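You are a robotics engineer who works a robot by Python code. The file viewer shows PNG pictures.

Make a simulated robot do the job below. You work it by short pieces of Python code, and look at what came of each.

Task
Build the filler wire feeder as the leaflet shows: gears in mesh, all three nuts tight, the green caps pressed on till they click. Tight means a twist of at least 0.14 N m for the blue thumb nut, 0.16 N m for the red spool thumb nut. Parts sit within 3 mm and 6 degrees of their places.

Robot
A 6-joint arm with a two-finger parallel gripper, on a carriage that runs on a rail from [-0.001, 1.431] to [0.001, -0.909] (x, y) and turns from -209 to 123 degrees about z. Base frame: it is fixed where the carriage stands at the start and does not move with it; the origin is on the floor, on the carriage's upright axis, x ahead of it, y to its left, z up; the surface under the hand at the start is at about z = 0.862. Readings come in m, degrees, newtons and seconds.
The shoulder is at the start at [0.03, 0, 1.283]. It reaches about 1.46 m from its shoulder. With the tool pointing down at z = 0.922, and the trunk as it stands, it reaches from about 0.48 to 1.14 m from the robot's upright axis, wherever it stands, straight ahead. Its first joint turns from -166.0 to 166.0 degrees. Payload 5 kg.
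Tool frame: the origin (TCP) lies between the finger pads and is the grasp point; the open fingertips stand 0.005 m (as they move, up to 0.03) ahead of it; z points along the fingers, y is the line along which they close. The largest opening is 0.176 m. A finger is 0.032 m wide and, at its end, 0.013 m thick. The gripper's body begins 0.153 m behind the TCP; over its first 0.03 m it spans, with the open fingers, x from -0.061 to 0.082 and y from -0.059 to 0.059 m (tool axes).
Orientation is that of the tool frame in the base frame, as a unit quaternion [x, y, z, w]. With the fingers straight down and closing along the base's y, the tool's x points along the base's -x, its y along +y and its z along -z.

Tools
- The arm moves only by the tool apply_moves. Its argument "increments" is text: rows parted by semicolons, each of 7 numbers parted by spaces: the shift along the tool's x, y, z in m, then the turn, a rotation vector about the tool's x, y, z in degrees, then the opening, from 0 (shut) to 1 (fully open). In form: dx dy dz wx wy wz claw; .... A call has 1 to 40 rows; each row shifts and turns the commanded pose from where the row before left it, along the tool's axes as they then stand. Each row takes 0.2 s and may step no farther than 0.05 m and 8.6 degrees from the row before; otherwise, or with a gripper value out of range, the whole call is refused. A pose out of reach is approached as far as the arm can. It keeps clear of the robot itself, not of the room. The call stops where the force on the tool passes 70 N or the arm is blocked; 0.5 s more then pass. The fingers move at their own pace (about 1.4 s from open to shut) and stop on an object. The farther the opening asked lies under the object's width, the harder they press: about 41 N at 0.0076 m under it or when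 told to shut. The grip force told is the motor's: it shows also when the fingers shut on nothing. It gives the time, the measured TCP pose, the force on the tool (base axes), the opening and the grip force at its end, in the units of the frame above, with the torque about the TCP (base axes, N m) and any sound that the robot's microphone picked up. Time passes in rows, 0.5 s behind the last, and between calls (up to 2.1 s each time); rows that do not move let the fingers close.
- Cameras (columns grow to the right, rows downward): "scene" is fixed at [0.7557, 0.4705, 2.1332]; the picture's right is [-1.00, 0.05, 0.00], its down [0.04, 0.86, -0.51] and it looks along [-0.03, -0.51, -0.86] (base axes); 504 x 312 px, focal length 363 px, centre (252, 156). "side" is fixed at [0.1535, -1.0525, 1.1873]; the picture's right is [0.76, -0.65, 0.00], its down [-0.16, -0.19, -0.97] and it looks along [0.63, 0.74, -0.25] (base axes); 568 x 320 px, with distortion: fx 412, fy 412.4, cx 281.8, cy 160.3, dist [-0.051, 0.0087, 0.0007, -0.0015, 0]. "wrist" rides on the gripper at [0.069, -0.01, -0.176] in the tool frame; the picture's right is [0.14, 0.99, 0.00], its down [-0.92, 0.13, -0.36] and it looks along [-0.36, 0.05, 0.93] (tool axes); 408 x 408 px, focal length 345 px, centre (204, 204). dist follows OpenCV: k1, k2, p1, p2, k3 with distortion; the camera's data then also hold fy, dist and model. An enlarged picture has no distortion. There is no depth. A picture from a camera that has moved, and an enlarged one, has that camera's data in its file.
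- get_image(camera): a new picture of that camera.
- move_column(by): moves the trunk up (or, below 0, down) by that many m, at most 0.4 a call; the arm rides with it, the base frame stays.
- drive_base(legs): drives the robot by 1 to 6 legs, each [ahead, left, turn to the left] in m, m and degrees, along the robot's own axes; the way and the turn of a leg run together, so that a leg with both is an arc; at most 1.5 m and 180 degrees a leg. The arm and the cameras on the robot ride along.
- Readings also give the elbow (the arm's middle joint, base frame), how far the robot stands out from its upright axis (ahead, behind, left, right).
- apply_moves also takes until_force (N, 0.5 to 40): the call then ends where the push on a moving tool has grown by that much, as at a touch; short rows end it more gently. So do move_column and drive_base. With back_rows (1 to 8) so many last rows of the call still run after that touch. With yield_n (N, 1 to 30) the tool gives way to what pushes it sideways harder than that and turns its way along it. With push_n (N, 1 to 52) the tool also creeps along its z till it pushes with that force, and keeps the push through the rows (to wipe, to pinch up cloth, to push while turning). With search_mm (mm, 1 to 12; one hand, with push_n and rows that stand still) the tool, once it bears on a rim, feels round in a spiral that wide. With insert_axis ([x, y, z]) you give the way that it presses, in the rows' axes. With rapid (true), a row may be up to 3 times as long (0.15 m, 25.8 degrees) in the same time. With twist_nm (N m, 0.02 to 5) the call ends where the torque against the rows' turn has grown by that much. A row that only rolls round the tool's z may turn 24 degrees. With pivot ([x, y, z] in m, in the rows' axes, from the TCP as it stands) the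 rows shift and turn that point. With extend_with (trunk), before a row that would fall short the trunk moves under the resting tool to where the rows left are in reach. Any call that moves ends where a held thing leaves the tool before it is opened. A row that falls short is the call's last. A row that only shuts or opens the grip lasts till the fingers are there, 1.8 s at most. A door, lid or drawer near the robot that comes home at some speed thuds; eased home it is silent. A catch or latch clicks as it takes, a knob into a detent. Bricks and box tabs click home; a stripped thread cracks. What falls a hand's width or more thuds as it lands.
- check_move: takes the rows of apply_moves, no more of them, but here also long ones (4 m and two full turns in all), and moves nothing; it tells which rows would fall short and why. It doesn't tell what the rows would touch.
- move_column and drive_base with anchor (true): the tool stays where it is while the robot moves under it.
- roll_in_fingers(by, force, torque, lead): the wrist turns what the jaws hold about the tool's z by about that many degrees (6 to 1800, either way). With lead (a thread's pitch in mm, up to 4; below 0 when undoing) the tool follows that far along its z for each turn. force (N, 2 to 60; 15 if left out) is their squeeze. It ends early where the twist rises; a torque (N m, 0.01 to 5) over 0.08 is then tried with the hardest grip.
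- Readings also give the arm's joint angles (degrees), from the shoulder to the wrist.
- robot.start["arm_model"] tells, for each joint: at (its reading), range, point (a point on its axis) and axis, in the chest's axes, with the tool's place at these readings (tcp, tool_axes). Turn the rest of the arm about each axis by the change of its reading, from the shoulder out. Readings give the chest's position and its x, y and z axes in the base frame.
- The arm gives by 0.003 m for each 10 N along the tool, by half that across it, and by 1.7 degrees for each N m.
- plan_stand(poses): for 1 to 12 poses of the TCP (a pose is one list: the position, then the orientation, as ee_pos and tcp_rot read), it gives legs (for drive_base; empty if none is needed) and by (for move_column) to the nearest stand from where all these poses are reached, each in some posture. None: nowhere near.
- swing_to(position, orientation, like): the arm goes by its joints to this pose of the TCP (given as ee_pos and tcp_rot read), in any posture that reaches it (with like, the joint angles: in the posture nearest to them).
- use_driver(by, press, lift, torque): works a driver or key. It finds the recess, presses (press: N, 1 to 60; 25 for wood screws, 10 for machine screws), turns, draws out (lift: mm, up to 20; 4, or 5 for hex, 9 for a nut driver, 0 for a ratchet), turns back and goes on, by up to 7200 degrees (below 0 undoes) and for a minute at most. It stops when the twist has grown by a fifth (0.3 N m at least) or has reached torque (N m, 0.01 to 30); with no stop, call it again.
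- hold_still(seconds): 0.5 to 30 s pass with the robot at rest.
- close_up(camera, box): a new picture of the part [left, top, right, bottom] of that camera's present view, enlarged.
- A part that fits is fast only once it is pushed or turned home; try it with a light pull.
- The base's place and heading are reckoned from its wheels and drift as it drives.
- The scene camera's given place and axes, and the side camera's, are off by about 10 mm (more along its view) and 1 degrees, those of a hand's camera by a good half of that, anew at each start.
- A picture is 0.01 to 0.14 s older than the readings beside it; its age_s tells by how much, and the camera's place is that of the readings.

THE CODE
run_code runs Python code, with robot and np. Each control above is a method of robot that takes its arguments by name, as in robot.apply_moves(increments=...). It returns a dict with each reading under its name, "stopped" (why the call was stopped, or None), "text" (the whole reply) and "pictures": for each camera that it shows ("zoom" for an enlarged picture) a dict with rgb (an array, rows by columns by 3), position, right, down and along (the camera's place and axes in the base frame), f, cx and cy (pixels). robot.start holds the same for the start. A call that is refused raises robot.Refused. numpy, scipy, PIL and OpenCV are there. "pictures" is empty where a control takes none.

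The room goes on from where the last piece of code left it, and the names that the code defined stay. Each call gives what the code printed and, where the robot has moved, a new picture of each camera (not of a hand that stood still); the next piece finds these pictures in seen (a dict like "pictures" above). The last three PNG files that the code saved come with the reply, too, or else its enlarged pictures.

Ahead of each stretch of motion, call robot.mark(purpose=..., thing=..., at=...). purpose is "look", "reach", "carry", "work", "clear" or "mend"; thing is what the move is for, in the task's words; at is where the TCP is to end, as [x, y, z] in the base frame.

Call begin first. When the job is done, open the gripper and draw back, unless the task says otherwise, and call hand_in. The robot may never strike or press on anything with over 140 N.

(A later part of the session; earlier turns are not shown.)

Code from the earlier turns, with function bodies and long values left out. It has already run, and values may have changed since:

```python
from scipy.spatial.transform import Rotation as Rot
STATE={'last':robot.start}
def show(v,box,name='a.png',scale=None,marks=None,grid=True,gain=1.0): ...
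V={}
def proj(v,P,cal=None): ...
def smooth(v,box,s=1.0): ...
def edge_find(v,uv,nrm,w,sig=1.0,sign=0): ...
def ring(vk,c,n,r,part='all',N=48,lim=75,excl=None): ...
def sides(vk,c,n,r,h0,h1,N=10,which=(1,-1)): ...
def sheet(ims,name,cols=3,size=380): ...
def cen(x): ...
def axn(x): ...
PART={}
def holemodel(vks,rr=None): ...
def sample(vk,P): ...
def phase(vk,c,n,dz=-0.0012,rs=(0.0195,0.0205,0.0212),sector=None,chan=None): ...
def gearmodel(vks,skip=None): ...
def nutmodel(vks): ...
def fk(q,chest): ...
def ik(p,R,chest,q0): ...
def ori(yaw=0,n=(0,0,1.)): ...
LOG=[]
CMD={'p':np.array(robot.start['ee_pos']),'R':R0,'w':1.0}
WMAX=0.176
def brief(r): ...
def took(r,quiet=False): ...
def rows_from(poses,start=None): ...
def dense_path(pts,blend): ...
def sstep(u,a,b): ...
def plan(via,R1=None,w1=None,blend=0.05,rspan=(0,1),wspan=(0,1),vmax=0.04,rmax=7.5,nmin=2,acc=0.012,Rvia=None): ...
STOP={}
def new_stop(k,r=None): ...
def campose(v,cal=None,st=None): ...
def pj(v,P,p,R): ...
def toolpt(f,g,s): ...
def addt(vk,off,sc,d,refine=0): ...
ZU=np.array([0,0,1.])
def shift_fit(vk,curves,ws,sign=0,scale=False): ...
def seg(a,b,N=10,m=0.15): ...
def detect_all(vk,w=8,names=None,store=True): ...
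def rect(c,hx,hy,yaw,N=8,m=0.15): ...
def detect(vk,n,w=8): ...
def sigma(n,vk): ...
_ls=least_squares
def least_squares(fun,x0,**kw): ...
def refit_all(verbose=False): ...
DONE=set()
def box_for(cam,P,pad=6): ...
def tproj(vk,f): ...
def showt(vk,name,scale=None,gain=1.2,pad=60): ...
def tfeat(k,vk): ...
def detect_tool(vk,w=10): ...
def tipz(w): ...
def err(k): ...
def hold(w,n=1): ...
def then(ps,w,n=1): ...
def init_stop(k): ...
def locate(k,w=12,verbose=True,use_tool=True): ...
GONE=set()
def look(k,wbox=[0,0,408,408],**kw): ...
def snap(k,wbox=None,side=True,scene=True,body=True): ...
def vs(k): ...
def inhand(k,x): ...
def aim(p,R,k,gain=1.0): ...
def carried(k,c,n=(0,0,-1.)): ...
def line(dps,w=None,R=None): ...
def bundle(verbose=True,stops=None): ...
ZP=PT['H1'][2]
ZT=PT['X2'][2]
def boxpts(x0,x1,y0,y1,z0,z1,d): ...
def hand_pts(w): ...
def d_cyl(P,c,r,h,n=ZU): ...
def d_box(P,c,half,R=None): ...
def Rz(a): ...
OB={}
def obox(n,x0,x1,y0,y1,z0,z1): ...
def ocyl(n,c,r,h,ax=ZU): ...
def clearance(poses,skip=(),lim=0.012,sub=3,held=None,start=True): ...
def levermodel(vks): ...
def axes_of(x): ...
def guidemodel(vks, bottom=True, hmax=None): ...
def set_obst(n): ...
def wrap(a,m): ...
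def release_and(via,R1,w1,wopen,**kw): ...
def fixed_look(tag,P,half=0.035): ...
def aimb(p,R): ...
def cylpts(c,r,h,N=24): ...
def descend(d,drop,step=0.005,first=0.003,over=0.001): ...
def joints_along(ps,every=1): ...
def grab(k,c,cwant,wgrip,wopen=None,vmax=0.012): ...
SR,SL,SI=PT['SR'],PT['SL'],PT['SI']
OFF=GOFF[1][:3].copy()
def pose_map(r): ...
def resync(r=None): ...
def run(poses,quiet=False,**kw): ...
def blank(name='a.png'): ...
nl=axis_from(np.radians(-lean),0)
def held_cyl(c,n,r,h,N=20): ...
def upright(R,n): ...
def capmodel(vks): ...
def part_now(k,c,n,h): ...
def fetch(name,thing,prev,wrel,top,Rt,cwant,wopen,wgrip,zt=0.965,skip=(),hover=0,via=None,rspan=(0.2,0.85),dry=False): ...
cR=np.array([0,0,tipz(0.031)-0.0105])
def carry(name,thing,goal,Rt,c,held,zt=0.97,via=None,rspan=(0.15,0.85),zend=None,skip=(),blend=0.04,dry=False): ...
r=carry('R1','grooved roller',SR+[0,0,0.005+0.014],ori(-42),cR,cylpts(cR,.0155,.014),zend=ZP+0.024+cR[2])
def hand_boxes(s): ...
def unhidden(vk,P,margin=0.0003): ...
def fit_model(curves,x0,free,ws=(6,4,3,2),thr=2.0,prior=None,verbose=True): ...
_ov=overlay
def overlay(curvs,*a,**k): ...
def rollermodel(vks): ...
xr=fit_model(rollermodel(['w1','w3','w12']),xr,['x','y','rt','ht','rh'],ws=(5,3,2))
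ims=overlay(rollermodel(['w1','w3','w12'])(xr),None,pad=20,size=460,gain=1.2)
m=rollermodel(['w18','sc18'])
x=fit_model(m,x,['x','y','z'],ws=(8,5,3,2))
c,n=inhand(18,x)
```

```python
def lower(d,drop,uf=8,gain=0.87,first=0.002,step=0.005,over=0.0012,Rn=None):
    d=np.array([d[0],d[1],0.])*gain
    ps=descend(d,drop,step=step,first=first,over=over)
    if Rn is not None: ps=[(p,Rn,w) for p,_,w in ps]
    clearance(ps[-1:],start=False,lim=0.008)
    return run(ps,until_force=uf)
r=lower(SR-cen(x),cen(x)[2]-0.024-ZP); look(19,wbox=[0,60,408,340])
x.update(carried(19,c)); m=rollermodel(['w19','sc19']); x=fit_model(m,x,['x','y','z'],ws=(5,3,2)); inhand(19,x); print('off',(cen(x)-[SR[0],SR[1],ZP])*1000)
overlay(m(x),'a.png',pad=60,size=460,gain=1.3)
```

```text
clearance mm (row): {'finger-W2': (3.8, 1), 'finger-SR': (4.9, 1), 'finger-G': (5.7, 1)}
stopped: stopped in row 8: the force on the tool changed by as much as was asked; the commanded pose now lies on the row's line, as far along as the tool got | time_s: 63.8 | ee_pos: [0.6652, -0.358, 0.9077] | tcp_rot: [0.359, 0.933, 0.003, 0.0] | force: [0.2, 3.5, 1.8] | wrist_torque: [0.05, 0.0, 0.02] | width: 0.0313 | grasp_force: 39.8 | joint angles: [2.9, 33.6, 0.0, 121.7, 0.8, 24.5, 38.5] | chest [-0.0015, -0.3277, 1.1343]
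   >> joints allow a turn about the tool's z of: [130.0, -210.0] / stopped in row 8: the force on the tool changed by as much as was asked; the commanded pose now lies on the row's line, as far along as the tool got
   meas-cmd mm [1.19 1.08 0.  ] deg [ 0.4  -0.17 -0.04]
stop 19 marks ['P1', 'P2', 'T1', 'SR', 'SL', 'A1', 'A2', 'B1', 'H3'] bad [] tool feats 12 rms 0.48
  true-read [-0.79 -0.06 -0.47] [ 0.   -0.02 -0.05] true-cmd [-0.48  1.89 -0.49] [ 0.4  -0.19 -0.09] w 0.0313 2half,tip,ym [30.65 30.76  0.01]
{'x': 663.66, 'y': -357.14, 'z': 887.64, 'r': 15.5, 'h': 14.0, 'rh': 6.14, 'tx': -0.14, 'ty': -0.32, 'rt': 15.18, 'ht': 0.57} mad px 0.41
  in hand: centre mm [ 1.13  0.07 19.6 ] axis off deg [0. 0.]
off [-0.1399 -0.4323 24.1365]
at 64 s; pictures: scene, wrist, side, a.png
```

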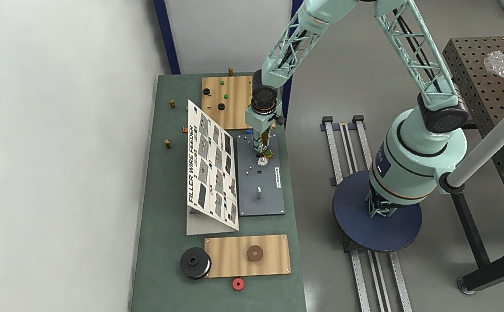

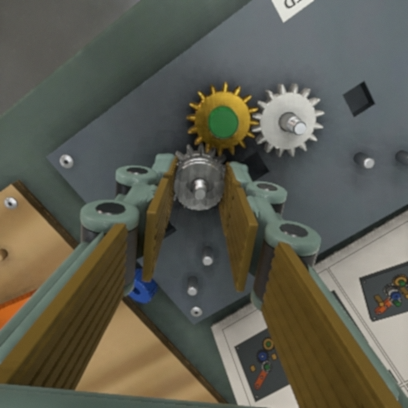

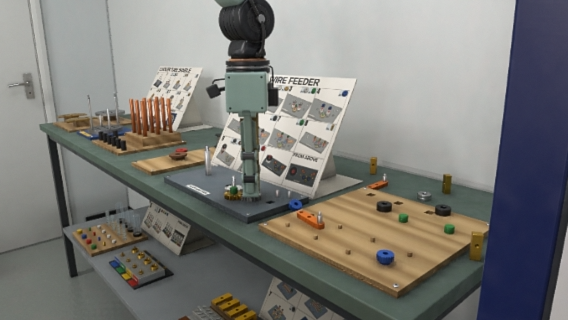

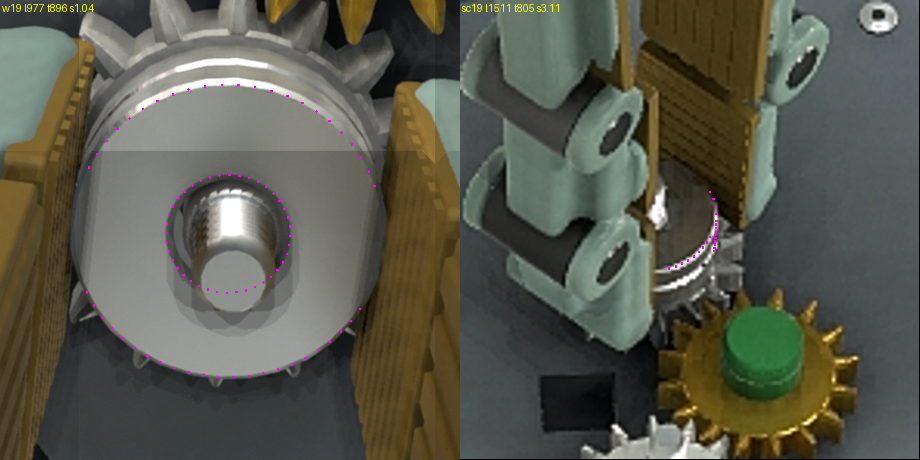

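```python
ocyl('R1',[SR[0],SR[1],ZP+.024],.0155,.014); OB.pop('SI',None)
BIAS={'p':np.array([-0.0005,0.0005,-0.0007]),'r':np.radians([0.1,-0.1,0.0])}
r=fetch('R2','second grooved roller','grooved roller',0.039,cen(PART['R2']),ori(40),cR,0.041,0.0235,skip=('R1',),via=lambda a,p:[[a[0],a[1],0.97],[0.76,-0.55,0.97],[p[0],p[1],0.96],p])
assert 0.029<r['width']<0.033
BIAS['p']=np.array([-0.0005,0.0021,-0.001])
r=carry('R2','second grooved roller',SL+[0,0,0.005+0.014],ori(45),cR,cylpts(cR,.0155,.014),zend=ZP+0.024+cR[2],via=lambda a,p:[[a[0],a[1],0.96],[0.75,-0.52,0.972],[p[0],p[1],0.972],p],blend=[0.04,0.1,0.03]); look(20)
x=dict(xr); x.update(carried(20,cR)); m=rollermodel(vs(20)); x=fit_model(m,x,['x','y'],ws=(24,14,8),verbose=False); x=fit_model(m,x,['x','y','z'],ws=(8,5,3,2)); c,n=inhand(20,x); print('off',(cen(x)-SL)*1000)
overlay(m(x),'a.png',pad=40,size=460,gain=1.3)
```

```text
rows 21
  clearance mm (row): {'finger-W2': (3.3, 1), 'finger-table': (3.7, 22), 'finger-R2': (4.5, 21), 'finger-G': (5.9, 1), 'finger-SR': (7.5, 1)}
  joints end [ 15.8  57.6  67.   -0.1  55.5 -55.7   0. ] min|q5| 25.4 max step [2.8 3.6 7.1 0.  3.5 9.2] max err 0.0 q7 range [-56.  39.]
stopped: None | time_s: 69.8 | ee_pos: [0.9754, -0.5952, 0.8813] | tcp_rot: [-0.342, 0.94, 0.001, 0.001] | force: [-0.2, 0.2, 0.5] | wrist_torque: [0.04, 0.03, -0.01] | width: 0.0312 | grasp_force: 28.9 | joint angles: [15.8, 57.3, 0.0, 67.5, 0.1, 55.3, -55.9] | chest [-0.0015, -0.3278, 1.1343]
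   >> mean force: [-0.26, 0.09, -0.22] / joints allow a turn about the tool's z of: [220.0, -110.0]
   meas-cmd mm [-0.04  0.08 -0.87] deg [ 0.25 -0.17 -0.01]
rows 18
  clearance mm (row): {'held-table': (2.3, 1), 'finger-table': (6.3, 1), 'held-SL': (10.0, 18), 'finger-SL': (11.0, 18)}
  joints end [ -3.2  31.1 120.5  -0.2  28.5 -41.6   0. ] min|q5| 28.5 max step [3.1 3.7 7.4 0.  3.8 2.9] max err 0.0 q7 range [-57. -42.]
stopped: stopped in row 8: the held thing left the tool; the commanded pose is now the measured one | time_s: 71.7 | ee_pos: [0.8841, -0.5654, 0.9673] | tcp_rot: [-0.348, 0.937, -0.006, 0.006] | force: [-1.8, 0.6, 2.7] | wrist_torque: [-0.01, -0.41, 0.02] | width: 0.0231 | grasp_force: 0.1 | joint angles: [15.4, 44.9, 0.0, 84.4, -0.4, 49.7, -56.0] | chest [-0.0032, -0.3266, 1.1323]
   >> joints allow a turn about the tool's z of: [220.0, -110.0] / stopped in row 8: the held thing left the tool; the commanded pose is now the measured one
   meas-cmd mm [0. 0. 0.] deg [0. 0. 0.]
stop 20 marks ['X1', 'X2', 'L2b'] bad [] tool feats 3 rms 3.1
  true-read [ 1.29  0.48 -1.18] [0.04 0.45 0.07] true-cmd [ 0.41  1.35 -1.21] [0.04 0.45 0.07] w 0.0231 2half,tip,ym [23.77 30.26  0.17]
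{'x': 881.87, 'y': -564.68, 'z': 945.97, 'r': 15.5, 'h': 14.0, 'rh': 6.14, 'tx': -0.44, 'ty': 0.37, 'rt': 15.18, 'ht': 0.57} mad px 0.35
  in hand: centre mm [ 2.54  2.68 20.12] axis off deg [ 0. -0.]
off [ 218.1326 -274.0162   44.4848]
at 72 s; pictures: scene, wrist, side, a.png
```

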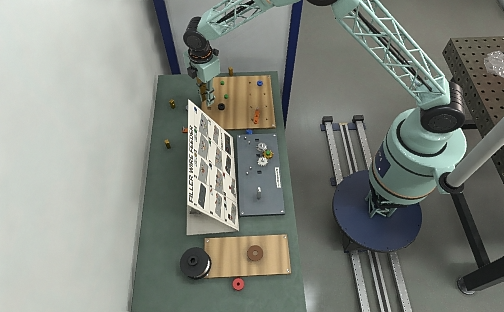

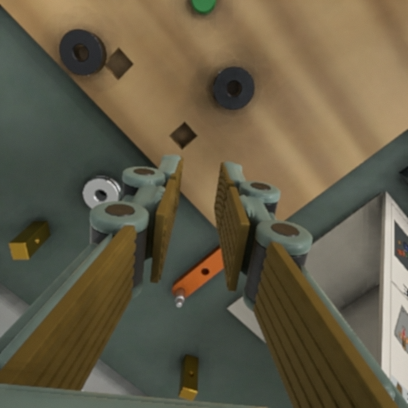

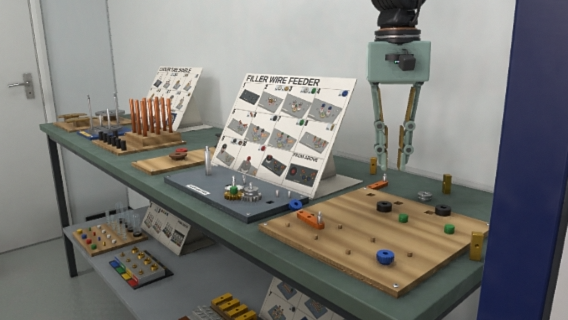

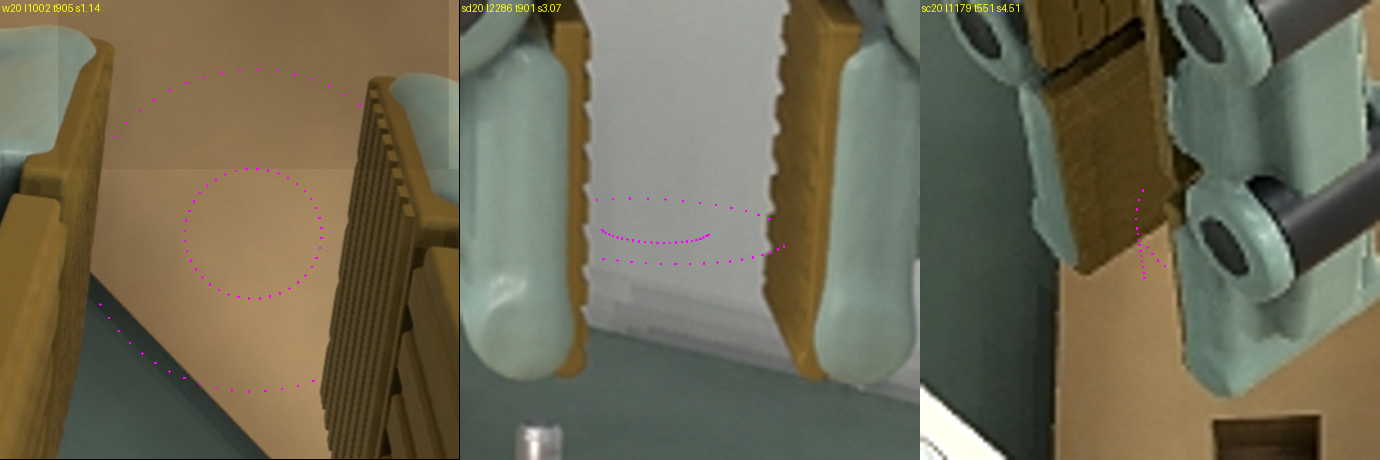

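```python
print(LOG[-2]['ee_pos'],LOG[-2]['width'],LOG[-2]['grasp_force']); print(STATE['last']['text'])
r2=cen(PART['R2']); vk=fixed_look('t',r2,0.04)
STOP[20]['p']=STOP[20]['pr']+OFF; locate(20,w=30)
x=dict(xr); x.update(zip('xyz',r2)); m=rollermodel(['sdt']); x=fit_model(m,x,['x','y'],ws=(24,14,8),verbose=False)
m=rollermodel(['sdt','w20']); x=fit_model(m,x,['x','y'],ws=(20,8,5,3,2)); print('moved',(cen(x)-r2)*1000)
sheet(overlay(m(x),None,pad=60,size=460,gain=1.3)+[show(V['sd0'],[2440,1060,2660,1280],None,460/220,gain=1.3),show(V['sdt'],[2440,1060,2660,1280],None,460/220,gain=1.3)],'a.png',2,460)
```

```text
[0.9754, -0.5952, 0.8813] 0.0312 28.9
time_s: 71.7
ee_pos: [0.8841, -0.5654, 0.9673]
tcp_rot: [-0.348, 0.937, -0.006, 0.006]
force: [-1.8, 0.6, 2.7]
wrist_torque: [-0.01, -0.41, 0.02]
width: 0.0231
grasp_force: 0.1
joint angles: [15.4, 44.9, 0.0, 84.4, -0.4, 49.7, -56.0]
elbow: [0.5042, -0.4566, 1.5645]
joints allow a turn about the tool's z of: [220.0, -110.0]
trunk travel left (down, up): [-0.1, 0.25]
robot x, y, heading: [-0.0012, -0.3304, 0.0]
stands out: [0.951, 0.247, 1.988, 0.812]
chest position: [-0.0032, -0.3266, 1.1323]
chest axes: [[1.0, -0.0002, 0.002], [0.0002, 1.0, -0.0003], [-0.002, 0.0003, 1.0]]
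stopped in row 8: the held thing left the tool; the commanded pose is now the measured one
stop 20 marks ['X1', 'X2', 'L2b'] bad [] tool feats 4 rms 1.24
  true-read [ 1.06  0.52 -1.33] [0.01 0.32 0.08] true-cmd [ 0.18  1.39 -1.36] [0.01 0.32 0.08] w 0.0231 2half,tip,ym [23.73 33.73 -0.54]
{'x': 975.48, 'y': -597.09, 'z': 861.46, 'r': 15.5, 'h': 14.0, 'rh': 6.14, 'tx': 0.0, 'ty': 0.0, 'rt': 15.18, 'ht': 0.57} mad px 0.82
moved [-0.3419 -1.4362  0.    ]
at 72 s; pictures: a.png
```

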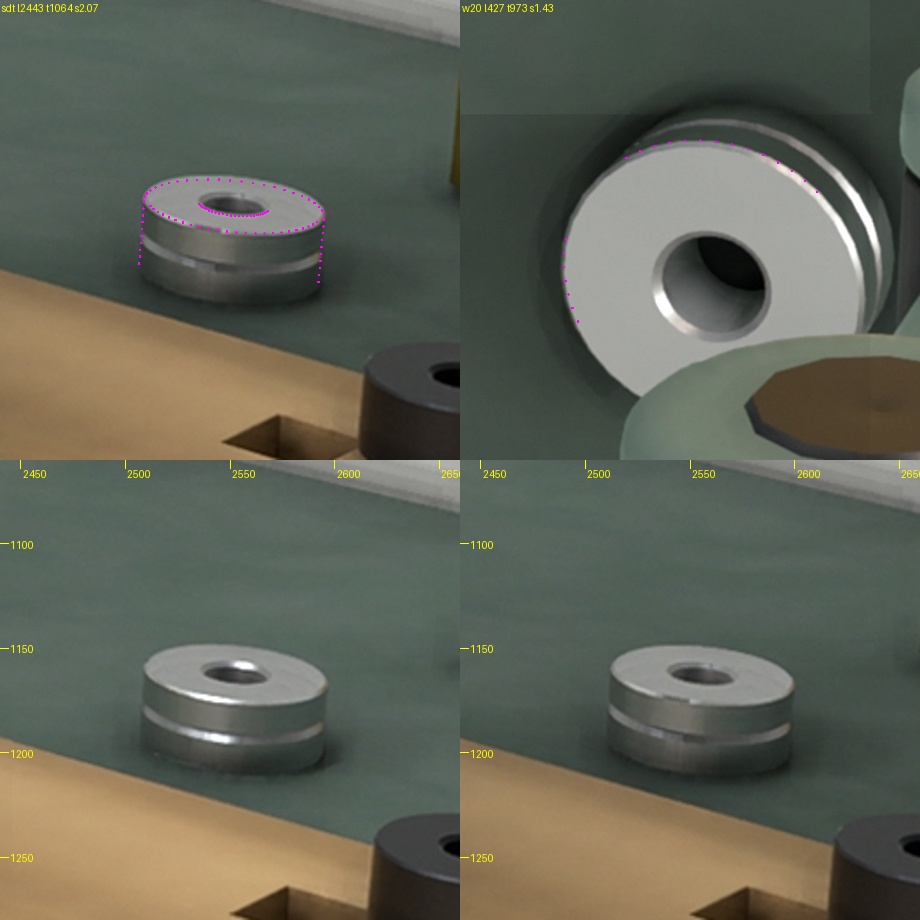

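```python
PART['R2'].update(x=x['x'],y=x['y']); ocyl('R2',cen(PART['R2']),.0155,.014)
CMD['p']=STOP[20]['p'].copy(); CMD['R']=STOP[20]['R']; STOP[20]['cmd']=(CMD['p'].copy(),CMD['R'])
cR2=np.array([0,0,tipz(0.031)-0.0115]); Rt=ori(40); g=cen(PART['R2'])-Rt.apply(cR2)
ps=plan([[g[0],g[1],0.96],g],Rt,0.042/WMAX,blend=0.05,wspan=(0,0.5),acc=0.006); clearance(ps)
robot.mark(purpose='mend',thing='second grooved roller',at=[float(v) for v in g])
r=run(then(then(then(ps,0.042/WMAX),0.0),0.0,2)); look(21)
x=dict(xr); x.update(zip('xyz',cen(PART['R2']))); m=rollermodel(vs(21)); x=fit_model(m,x,['x','y'],ws=(20,10),verbose=False); x=fit_model(m,x,['x','y','z'],ws=(6,4,3,2)); c,n=inhand(21,x)
overlay(m(x),'a.png',pad=40,size=460,gain=1.3); showt('sd21','b.png',pad=130)
```

```text
clearance mm (row): {'finger-table': (2.1, 9), 'finger-R2': (5.5, 8)}
stopped: None | time_s: 75.0 | ee_pos: [0.9783, -0.5955, 0.8806] | tcp_rot: [-0.341, 0.94, -0.003, 0.005] | force: [0.3, -0.6, 0.0] | wrist_torque: [0.0, 0.03, 0.02] | width: 0.0306 | grasp_force: 40.8 | joint angles: [15.8, 57.2, 0.0, 67.7, 0.1, 54.5, -55.8] | chest [0.0001, -0.3265, 1.1325]
   >> mean force: [-0.13, 0.11, 0.21] / joints allow a turn about the tool's z of: [220.0, -110.0]
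   meas-cmd mm [3.7  0.72 0.13] deg [-0.13 -0.66 -0.12]
stop 21 marks ['T2', 'X2'] bad [] tool feats 9 rms 0.53
  true-read [-0.38 -0.67  0.43] [0.01 0.13 0.06] true-cmd [2.44 0.92 0.53] [-0.12 -0.52 -0.06] w 0.0306 2half,tip,ym [30.18 30.8   0.13]
{'x': 976.17, 'y': -597.81, 'z': 861.59, 'r': 15.5, 'h': 14.0, 'rh': 6.14, 'tx': 0.0, 'ty': 0.0, 'rt': 15.18, 'ht': 0.57} mad px 0.35
  in hand: centre mm [ 2.5   0.01 19.42] axis off deg [-0.32 -0.43]
at 75 s; pictures: scene, wrist, side, a.png, b.png
```

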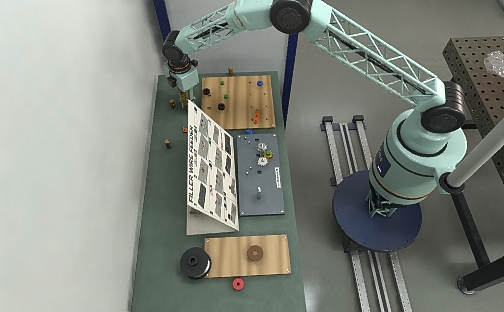

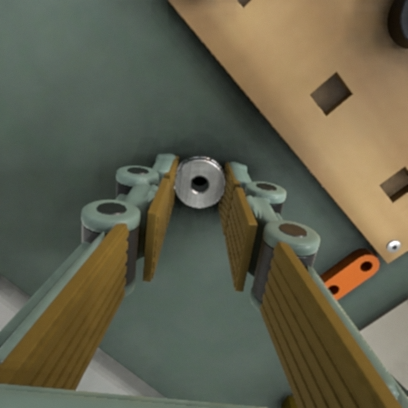

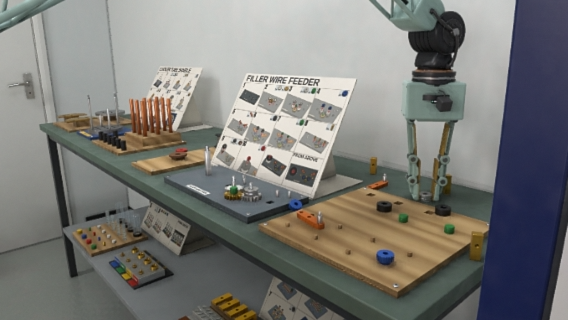

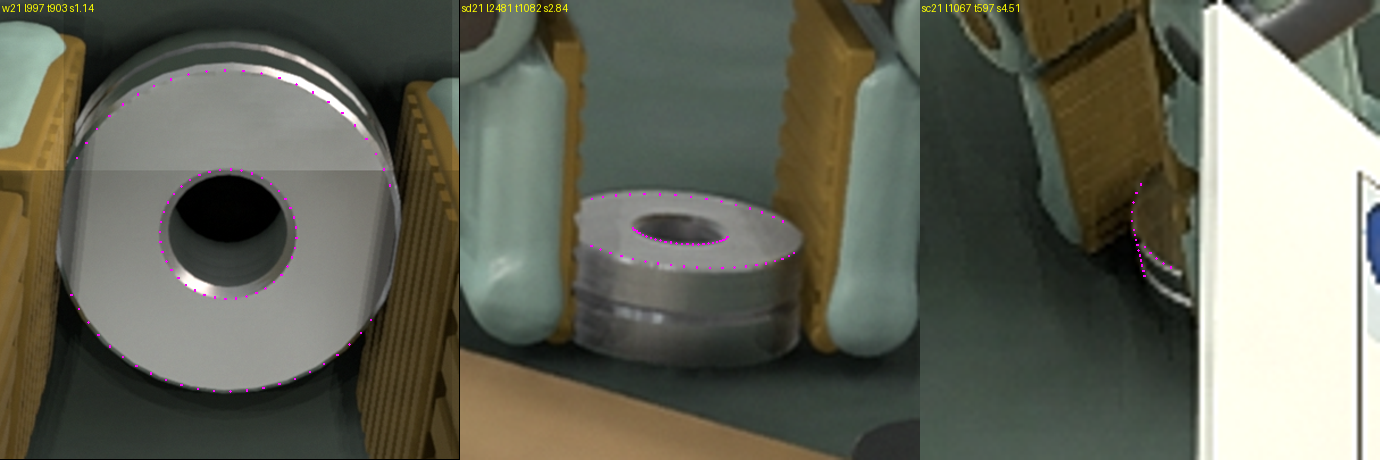

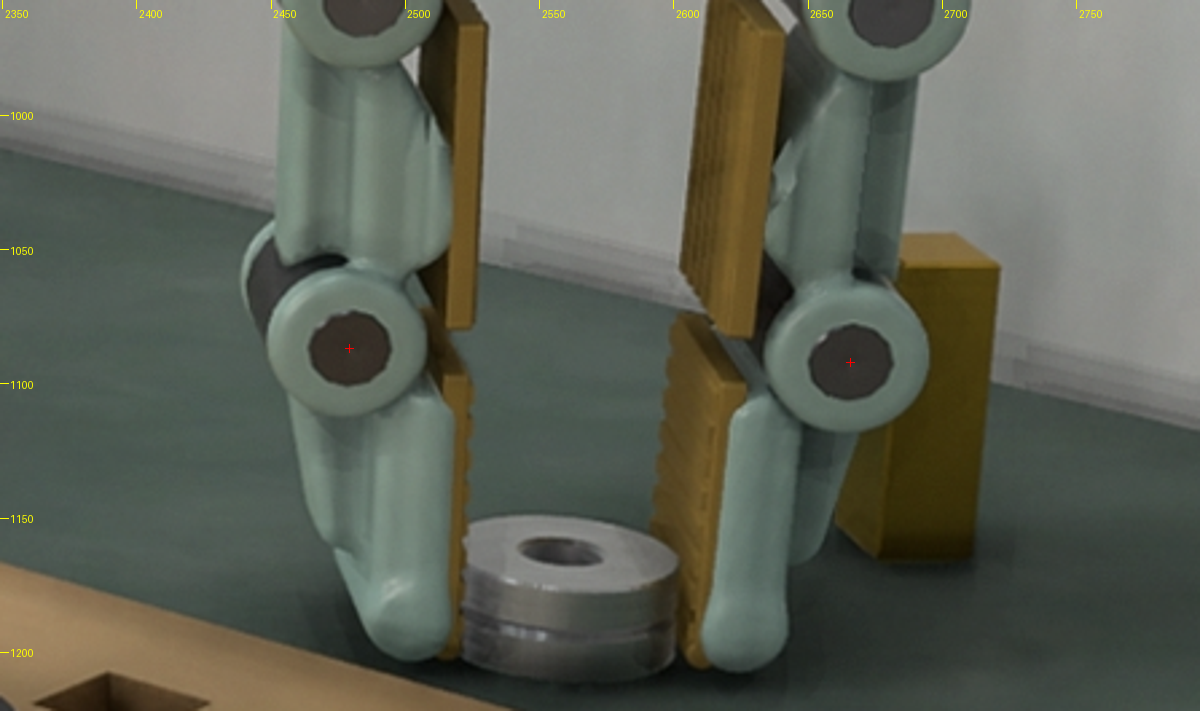

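```python
def rebase(k):
    s=STOP[k]; CMD['p']=s['p'].copy(); CMD['R']=s['R']
def carry(name,thing,goal,Rt,c,held,zt=0.97,via=None,rspan=(0.15,0.85),zend=None,skip=(),blend=0.04,dry=False,up=ZU,Rvia=None):
    p1,R1=aimb(np.asarray(goal)-Rt.apply(c),Rt); save=dict(CMD)
    pre=line([np.asarray(up)*z for z in(0.001,0.004)]); a=CMD['p'].copy(); CMD['p']=pre[-1][0]
    v=via(a,p1) if via else [[a[0],a[1],zt],[p1[0],p1[1],zt],p1]
    ps=pre+plan(v,R1,blend=blend,acc=0.007,rspan=rspan,Rvia=Rvia); CMD.update(save)
    print('rows',len(ps)); clearance(ps,held=held,skip=tuple(skip)+(name,name+'p')); joints_along(ps)
    if dry: return
    OB.pop(name,None); OB.pop(name+'p',None); DONE.add(name)
    robot.mark(purpose='carry',thing=thing,at=[float(p1[0]),float(p1[1]),float(p1[2] if zend is None else zend)])
    r=run(ps); assert not r['stopped'],r['stopped']
    return r
rebase(21); BIAS={'p':np.array([-0.0007,0.0018,-0.0007]),'r':np.zeros(3)}
Rt=Rot.from_euler('z',5,degrees=True)*upright(STOP[21]['R'],n)
r=carry('R2','second grooved roller',SL+[0,0,0.005+0.014],Rt,c,cylpts(c,.0155,.014),zend=ZP+0.024+cR[2],via=lambda a,p:[[a[0],a[1],0.96],[0.75,-0.52,0.972],[p[0],p[1],0.972],p],blend=[0.04,0.1,0.03]); look(22)
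x.update(carried(22,c,n)); m=rollermodel(vs(22)); x=fit_model(m,x,['x','y','z'],ws=(8,5,3,2)); c,n=inhand(22,x); print('off',(cen(x)-SL)*1000)
overlay(m(x),'a.png',pad=40,size=460,gain=1.3)
```

```text
rows 20
  clearance mm (row): {'held-table': (0.3, 1), 'finger-table': (6.3, 1), 'held-SL': (9.9, 20), 'finger-SL': (11.6, 20)}
  joints end [ -3.3  30.9 120.9  -0.2  27.7 -41.4   0. ] min|q5| 27.7 max step [3.2 3.6 7.4 0.1 3.8 2.9] max err 0.0 q7 range [-57. -41.]
stopped: None | time_s: 79.5 | ee_pos: [0.6651, -0.2922, 0.9392] | tcp_rot: [-0.381, 0.925, -0.002, 0.005] | force: [0.1, 0.6, -1.5] | wrist_torque: [0.03, -0.05, 0.02] | width: 0.0306 | grasp_force: 40.5 | joint angles: [-3.2, 31.0, 0.0, 121.1, 0.0, 27.4, -41.7] | chest [0.0001, -0.3265, 1.1325]
   >> joints allow a turn about the tool's z of: [210.0, -130.0]
   meas-cmd mm [-0.05 -2.4  -1.4 ] deg [ 0.08 -0.09 -0.17]
stop 22 marks ['P3', 'P4', 'SR', 'A1', 'A2', 'B1', 'B2', 'H1', 'H2'] bad [] tool feats 10 rms 0.53
  true-read [-0.11  0.15  0.34] [0.06 0.1  0.1 ] true-cmd [-1.04 -1.37 -1.08] [ 0.14  0.01 -0.06] w 0.0306 2half,tip,ym [30.11 30.51  0.08]
{'x': 663.28, 'y': -293.91, 'z': 920.66, 'r': 15.5, 'h': 14.0, 'rh': 6.14, 'tx': 0.01, 'ty': -0.14, 'rt': 15.18, 'ht': 0.57} mad px 0.38
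  in hand: centre mm [ 2.66 -0.01 18.86] axis off deg [-0.32 -0.43]
off [-0.45   -3.2448 19.1717]
at 79 s; pictures: scene, wrist, side, a.png
```

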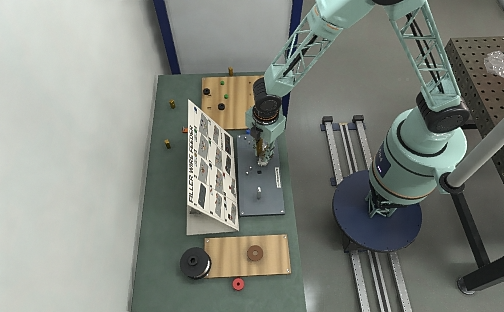

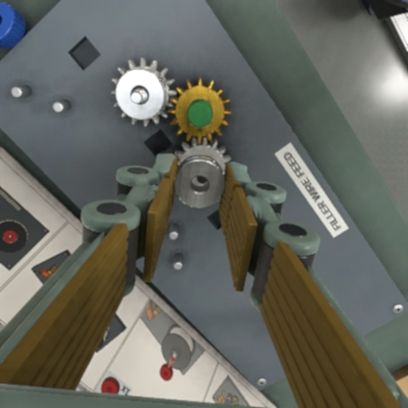

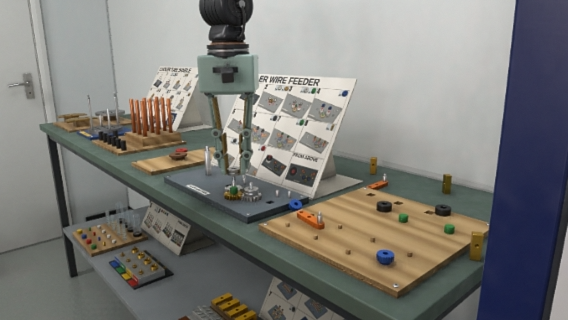

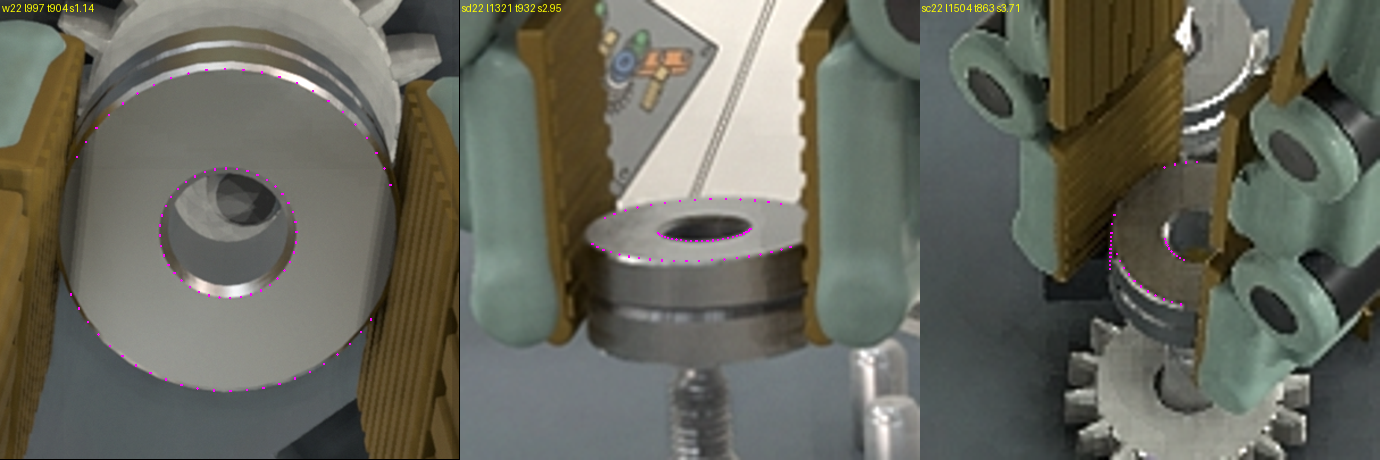

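```python
r=lower(SL-cen(x),cen(x)[2]-0.024-ZP,gain=0.92,first=0.001); look(23,wbox=[0,60,408,340])
x.update(carried(23,c,n)); m=rollermodel(vs(23)); x=fit_model(m,x,['x','y','z'],ws=(5,3,2)); inhand(23,x); print('off',(cen(x)-[SL[0],SL[1],ZP])*1000)
overlay(m(x),'a.png',pad=60,size=460,gain=1.3)
```

```text
clearance mm (row): {'finger-SL': (-4.8, 1), 'finger-W1': (5.2, 1), 'finger-G': (7.8, 1)}
stopped: stopped in row 8: the force on the tool changed by as much as was asked; the commanded pose now lies on the row's line, as far along as the tool got | time_s: 81.8 | ee_pos: [0.666, -0.2884, 0.9078] | tcp_rot: [-0.381, 0.925, -0.002, 0.005] | force: [1.4, 0.0, 0.2] | wrist_torque: [0.0, 0.05, 0.01] | width: 0.0306 | grasp_force: 40.1 | joint angles: [-3.5, 33.6, 0.0, 121.8, 0.0, 24.0, -41.4] | chest [0.0001, -0.3265, 1.1325]
   >> joints allow a turn about the tool's z of: [210.0, -130.0] / stopped in row 8: the force on the tool changed by as much as was asked; the commanded pose now lies on the row's line, as far along as the tool got
   meas-cmd mm [ 0.43 -1.58  0.  ] deg [ 0.08 -0.09 -0.17]
stop 23 marks ['SR', 'SL', 'A1', 'B1', 'B2'] bad [] tool feats 10 rms 0.42
  true-read [-0.54 -0.66 -0.9 ] [0.01 0.08 0.08] true-cmd [-0.99 -1.37 -0.92] [ 0.1  -0.01 -0.09] w 0.0306 2half,tip,ym [30.13 30.75  0.09]
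{'x': 663.86, 'y': -290.83, 'z': 887.62, 'r': 15.5, 'h': 14.0, 'rh': 6.14, 'tx': -0.01, 'ty': -0.1, 'rt': 15.18, 'ht': 0.57} mad px 0.34
  in hand: centre mm [ 2.52 -0.01 19.27] axis off deg [-0.32 -0.43]
off [ 0.1269 -0.1712 24.1172]
at 82 s; pictures: scene, wrist, side, a.png
```

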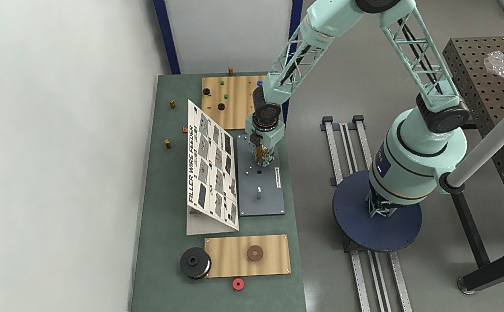

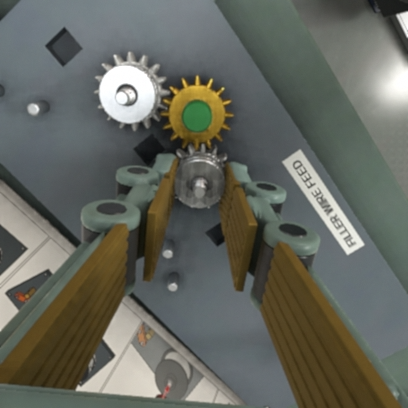

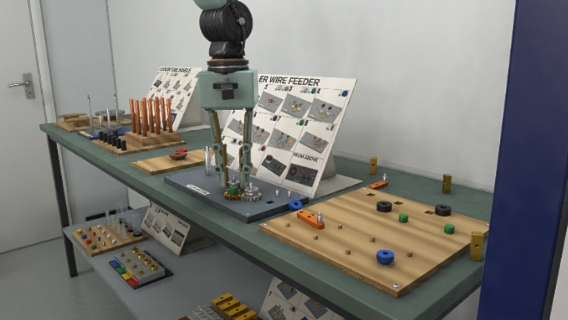

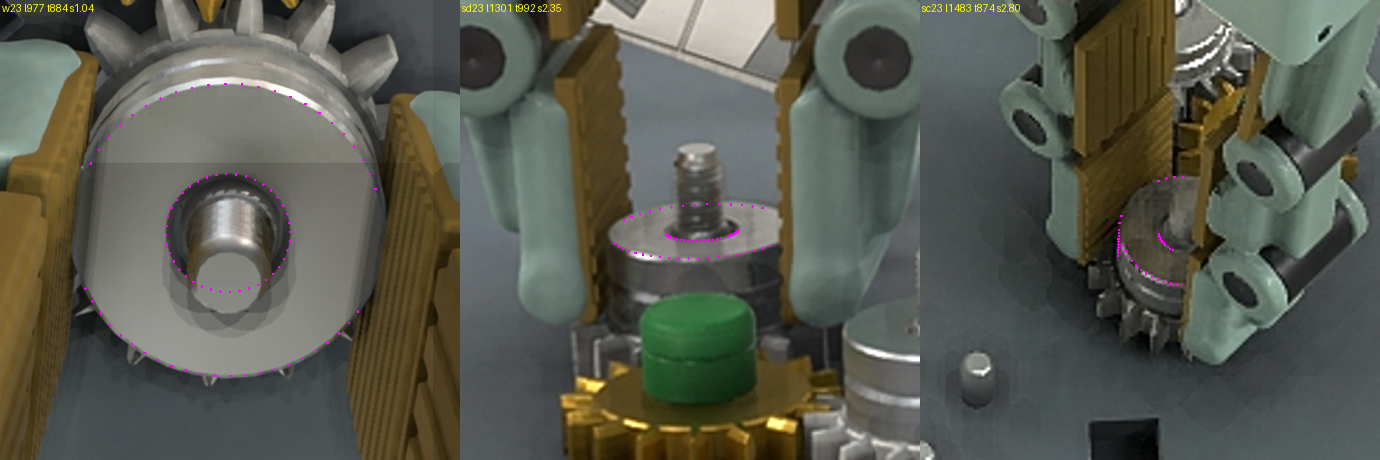

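```python
_clear=clearance
def clearance(poses,**k):
    wa=STATE['last']['width']/WMAX; w=CMD['w']; holding=STATE['last']['grasp_force']>5
    if holding:
        poses=[(p,R,max(ww,wa) if abs(ww-w)<1e-6 else ww) for p,R,ww in poses]; CMD['w']=max(w,wa)
    try: return _clear(poses,**k)
    finally: CMD['w']=w
ocyl('R2',[SL[0],SL[1],ZP+.024],.0155,.014); ocyl('g7',[0.696,-0.735,ZT+.007],.0037,.007)
rebase(23); BIAS={'p':np.zeros(3),'r':np.zeros(3)}
cN=np.array([0,0,tipz(0.027)-0.010])
r=fetch('N1','blue thumb nut','second grooved roller',0.039,cen(PART['N1']),ori(100),cN,0.037,0.0,skip=('R2',),hover=0.022); look(24)
x=dict(PART['N1']); m=nutmodel(['w24','sd0','sc0']); x=fit_model(m,x,['x','y','z','r','rh'],ws=(8,5,3,2)); c,n=inhand(24,x)
overlay(m(x),'a.png',pad=40,size=460,gain=1.5)
```

```text
rows 18
  clearance mm (row): {'finger-W1': (2.3, 1), 'finger-G': (6.6, 1), 'finger-SL': (11.2, 1)}
  joints end [  32.4   38.   108.3   -0.    33.7 -132.4    0. ] min|q5| 24.5 max step [ 3.4  1.8  2.2  0.1  2.4 10.2] max err 0.0 q7 range [-132.  -41.]
  clearance mm (row): {'finger-N1': (5.0, 1), 'finger-tray': (5.4, 1), 'finger-g7': (9.6, 1)}
stopped: None | time_s: 86.6 | ee_pos: [0.6511, -0.7192, 0.92] | tcp_rot: [0.768, -0.641, 0.001, 0.001] | force: [0.7, 0.2, -0.9] | wrist_torque: [0.05, 0.01, 0.02] | width: 0.0377 | grasp_force: 0.0 | joint angles: [32.2, 37.9, 0.0, 108.2, -0.3, 33.7, -132.2] | chest [0.0003, -0.3266, 1.1325]
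   >> joints allow a turn about the tool's z of: [300.0, -40.0]
   meas-cmd mm [ 2.4  -0.84  2.3 ] deg [-0.16 -0.01  0.3 ]
stop 24 marks ['T3', 'g1', 'g2', 'N1h', 'L1a', 'L1b'] bad [] tool feats 9 rms 0.58
  true-read [ 0.52 -0.62 -0.43] [-0.06  0.04  0.01] true-cmd [ 2.04 -0.59  1.84] [-0.22  0.02  0.31] w 0.0377 2half,tip,ym [38.02 31.11  0.16]
{'x': 649.47, 'y': -719.35, 'z': 875.49, 'r': 13.5, 'rh': 4.4, 'tx': 0.0, 'ty': 0.0} mad px 0.25
  in hand: centre mm [-1.02  1.98 44.08] axis off deg [0.21 0.06]
at 87 s; pictures: scene, wrist, side, a.png
```

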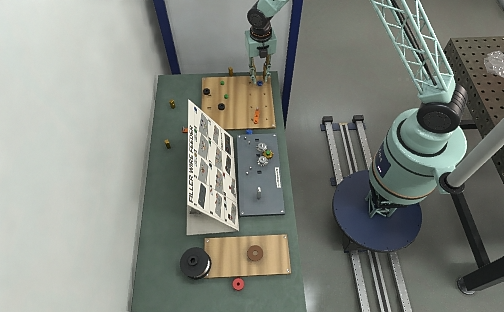

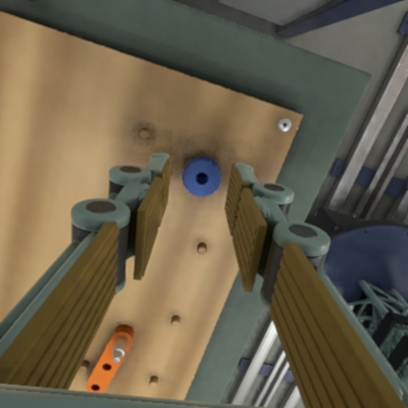

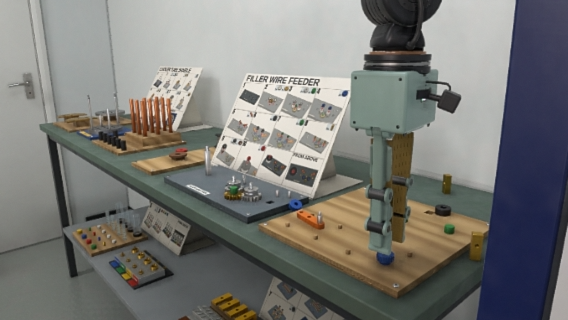

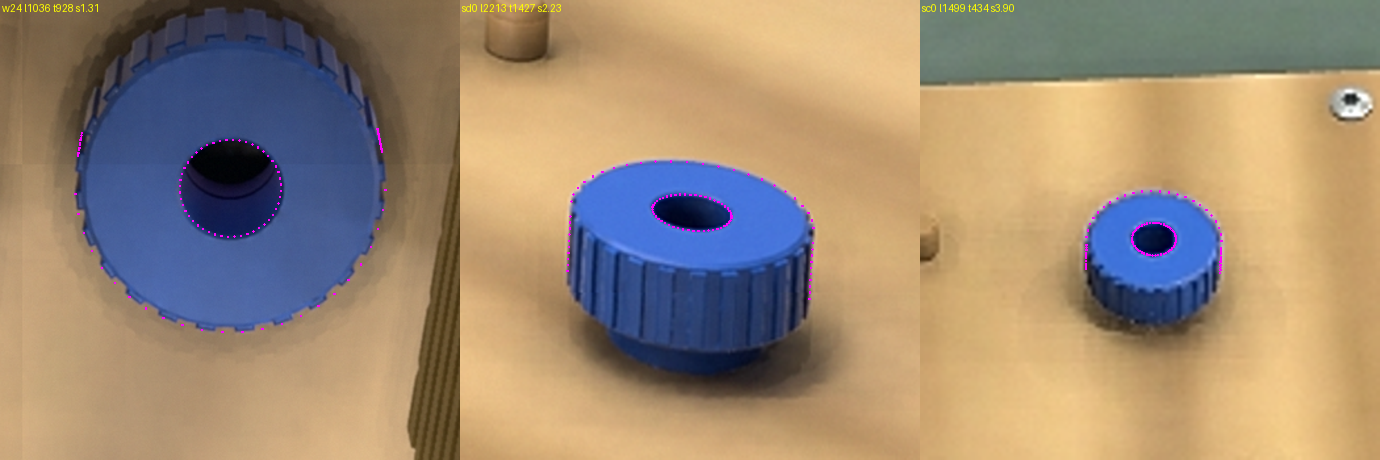

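```python
ps,pg=grab(24,c,cN,0.0,0.035); clearance(ps)
r=run(then(pg,0.0,1)); assert 0.024<r['width']<0.029
look(25,wbox=[60,60,340,340],scene=False)
m=nutmodel(vs(25)); x=fit_model(m,x,['x','y','z'],ws=(14,8,5,3,2)); c,n=inhand(25,x)
GONE.add('N1h'); rebase(25); BIAS={'p':np.array([-0.0008,0.001,-0.001]),'r':np.zeros(3)}
r=carry('N1','blue thumb nut',SL+[0,0,0.004+0.016],ori(150),c,cylpts(c,.0135,.016),zt=0.975); look(26)
x.update(carried(26,c,n)); m=nutmodel(vs(26)); x=fit_model(m,x,['x','y','z','tx','ty'],ws=(8,5,3,2)); c,n=inhand(26,x); print('off',(cen(x)-axn(x)*0.016-SL)*1000)
overlay(m(x),'a.png',pad=60,size=460,gain=1.5)
```

```text
clearance mm (row): {'finger-N1': (2.0, 4), 'finger-tray': (3.7, 4)}
stopped: None | time_s: 88.5 | ee_pos: [0.6494, -0.7189, 0.8958] | tcp_rot: [0.768, -0.641, 0.0, 0.002] | force: [-0.3, -0.3, -0.4] | wrist_torque: [0.02, -0.01, -0.02] | width: 0.0253 | grasp_force: 40.5 | joint angles: [32.2, 39.5, 0.0, 108.9, -0.4, 31.5, -132.2] | chest [0.0001, -0.3265, 1.1325]
   >> mean force: [0.1, -0.04, -0.21] / joints allow a turn about the tool's z of: [300.0, -40.0]
   meas-cmd mm [ 2.84 -1.09  1.9 ] deg [-0.18  0.15  0.3 ]
stop 25 marks ['T3', 'g1'] bad [('g1', [-1.9, 1.9])] tool feats 7 rms 0.58
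  true-read [ 0.11 -0.46 -0.04] [ 0.04 -0.16 -0.06] true-cmd [ 2.07 -0.67  1.84] [-0.14 -0.01  0.24] w 0.0253 2half,tip,ym [24.76 30.41 -0.01]
{'x': 649.19, 'y': -719.54, 'z': 875.57, 'r': 13.5, 'rh': 4.4, 'tx': 0.0, 'ty': 0.0} mad px 0.73
  in hand: centre mm [ 0.08  0.35 20.19] axis off deg [0.14 0.01]
rows 19
  clearance mm (row): {'held-tray': (0.4, 1), 'finger-tray': (6.4, 1), 'held-SL': (8.5, 19)}
  joints end [  -3.2   30.8  120.7   -0.    28.5 -146.8    0. ] min|q5| 28.5 max step [3.5 2.3 2.3 0.  2.3 3.5] max err 0.0 q7 range [-152. -131.]
stopped: None | time_s: 92.8 | ee_pos: [0.6652, -0.29, 0.943] | tcp_rot: [0.966, -0.258, 0.001, 0.001] | force: [0.5, -0.1, 0.4] | wrist_torque: [0.02, 0.0, -0.01] | width: 0.0253 | grasp_force: 40.4 | joint angles: [-3.5, 30.9, 0.0, 120.6, -0.2, 28.5, -146.4] | chest [0.0001, -0.3265, 1.1325]
   >> joints allow a turn about the tool's z of: [320.0, -20.0]
   meas-cmd mm [1.43 0.45 0.35] deg [-0.14 -0.08  0.09]
stop 26 marks ['P1', 'P3', 'SR', 'A1', 'H1', 'H2'] bad [('H2', [-1.8, -0.1])] tool feats 10 rms 0.85
  true-read [-0.16  0.36 -0.38] [ 0.04  0.06 -0.  ] true-cmd [ 0.4   1.68 -0.06] [-0.1  -0.02  0.09] w 0.0253 2half,tip,ym [24.57 30.36 -0.  ]
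{'x': 668.21, 'y': -291.12, 'z': 932.76, 'r': 13.5, 'rh': 4.4, 'tx': -2.45, 'ty': -2.67} mad px 0.25
  in hand: centre mm [ 3.47 -0.31  9.86] axis off deg [-0.72  3.61]
off [ 5.1567  0.2901 15.3041]
at 93 s; pictures: scene, wrist, side, a.png
```

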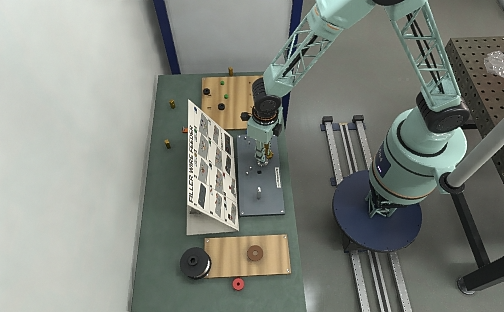

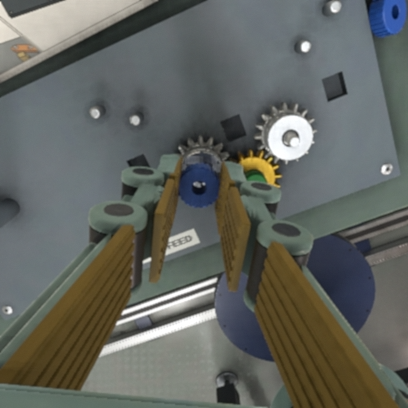

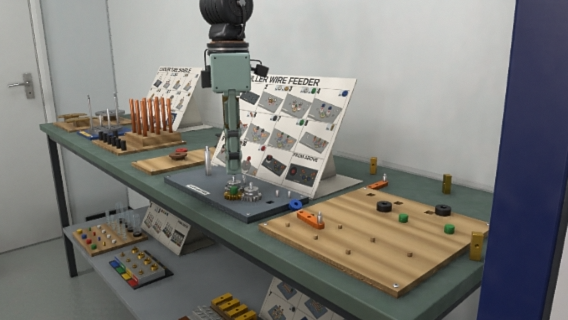

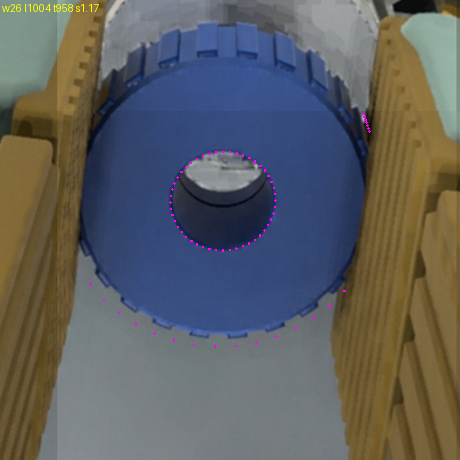

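```python
def nuttop(vks):
    def f(x):
        c=cen(x); n=axn(x); out=[]
        for vk in vks:
            out.append(ring(vk,c,n,x['rh'],'all')); out.append(ring(vk,c,n,x['rt'],'near',lim=55))
        return out
    return f
def fit_inhand(k,model,x0,c,n,extra=(),ws=(8,5,3,2),verbose=True):
    """fit a held part with its depth along the fingers kept"""
    s=STOP[k]; x=dict(x0); x.update(carried(k,c,n)); x.update(hx=c[0],hy=c[1])
    def f(xx):
        y=dict(xx); y.update(carried(k,[xx['hx'],xx['hy'],c[2]],n)); return model(y)
    x=fit_model(f,x,['hx','hy']+list(extra),ws=ws,verbose=False); cc=np.array([x['hx'],x['hy'],c[2]]); x.update(carried(k,cc,n))
    if verbose: print('  stop',k,'in hand',np.round(cc*1000,2),{e:round(float(x[e])*1000,2) for e in extra})
    return x,cc
xn=dict(PART['N1'],rt=0.0127,rh=0.0043)
s=STOP[24]; xn,_=fit_inhand(24,nuttop(['w24']),xn,s['R'].inv().apply(np.array([.64947,-.71935,.87549])-s['p']),[0,0,-1.],('rh','rt'))
n=np.array([0,0,-1.]); c=np.array([0,0,0.0202])
x25,_=fit_inhand(25,nuttop(['w25']),xn,c,n,('rh','rt')); x,c=fit_inhand(26,nuttop(['w26']),xn,c,n,('rh','rt')); print('off',(cen(x)-axn(x)*0.016-SL)*1000)
sheet([show(V[vk],[1040,950,1360,1270],None,2,gain=1.6) for vk in('w25','w26')],'a.png',2,640)
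```

```text
stop 24 in hand [-1.12  2.1  44.07] {'rh': 4.55, 'rt': 13.23}
  stop 25 in hand [-0.11  0.08 20.2 ] {'rh': 4.6, 'rt': 13.86}
  stop 26 in hand [-0.1   0.05 20.2 ] {'rh': 4.62, 'rt': 13.86}
off [1.2113 0.9681 4.9327]
at 93 s; pictures: a.png
```

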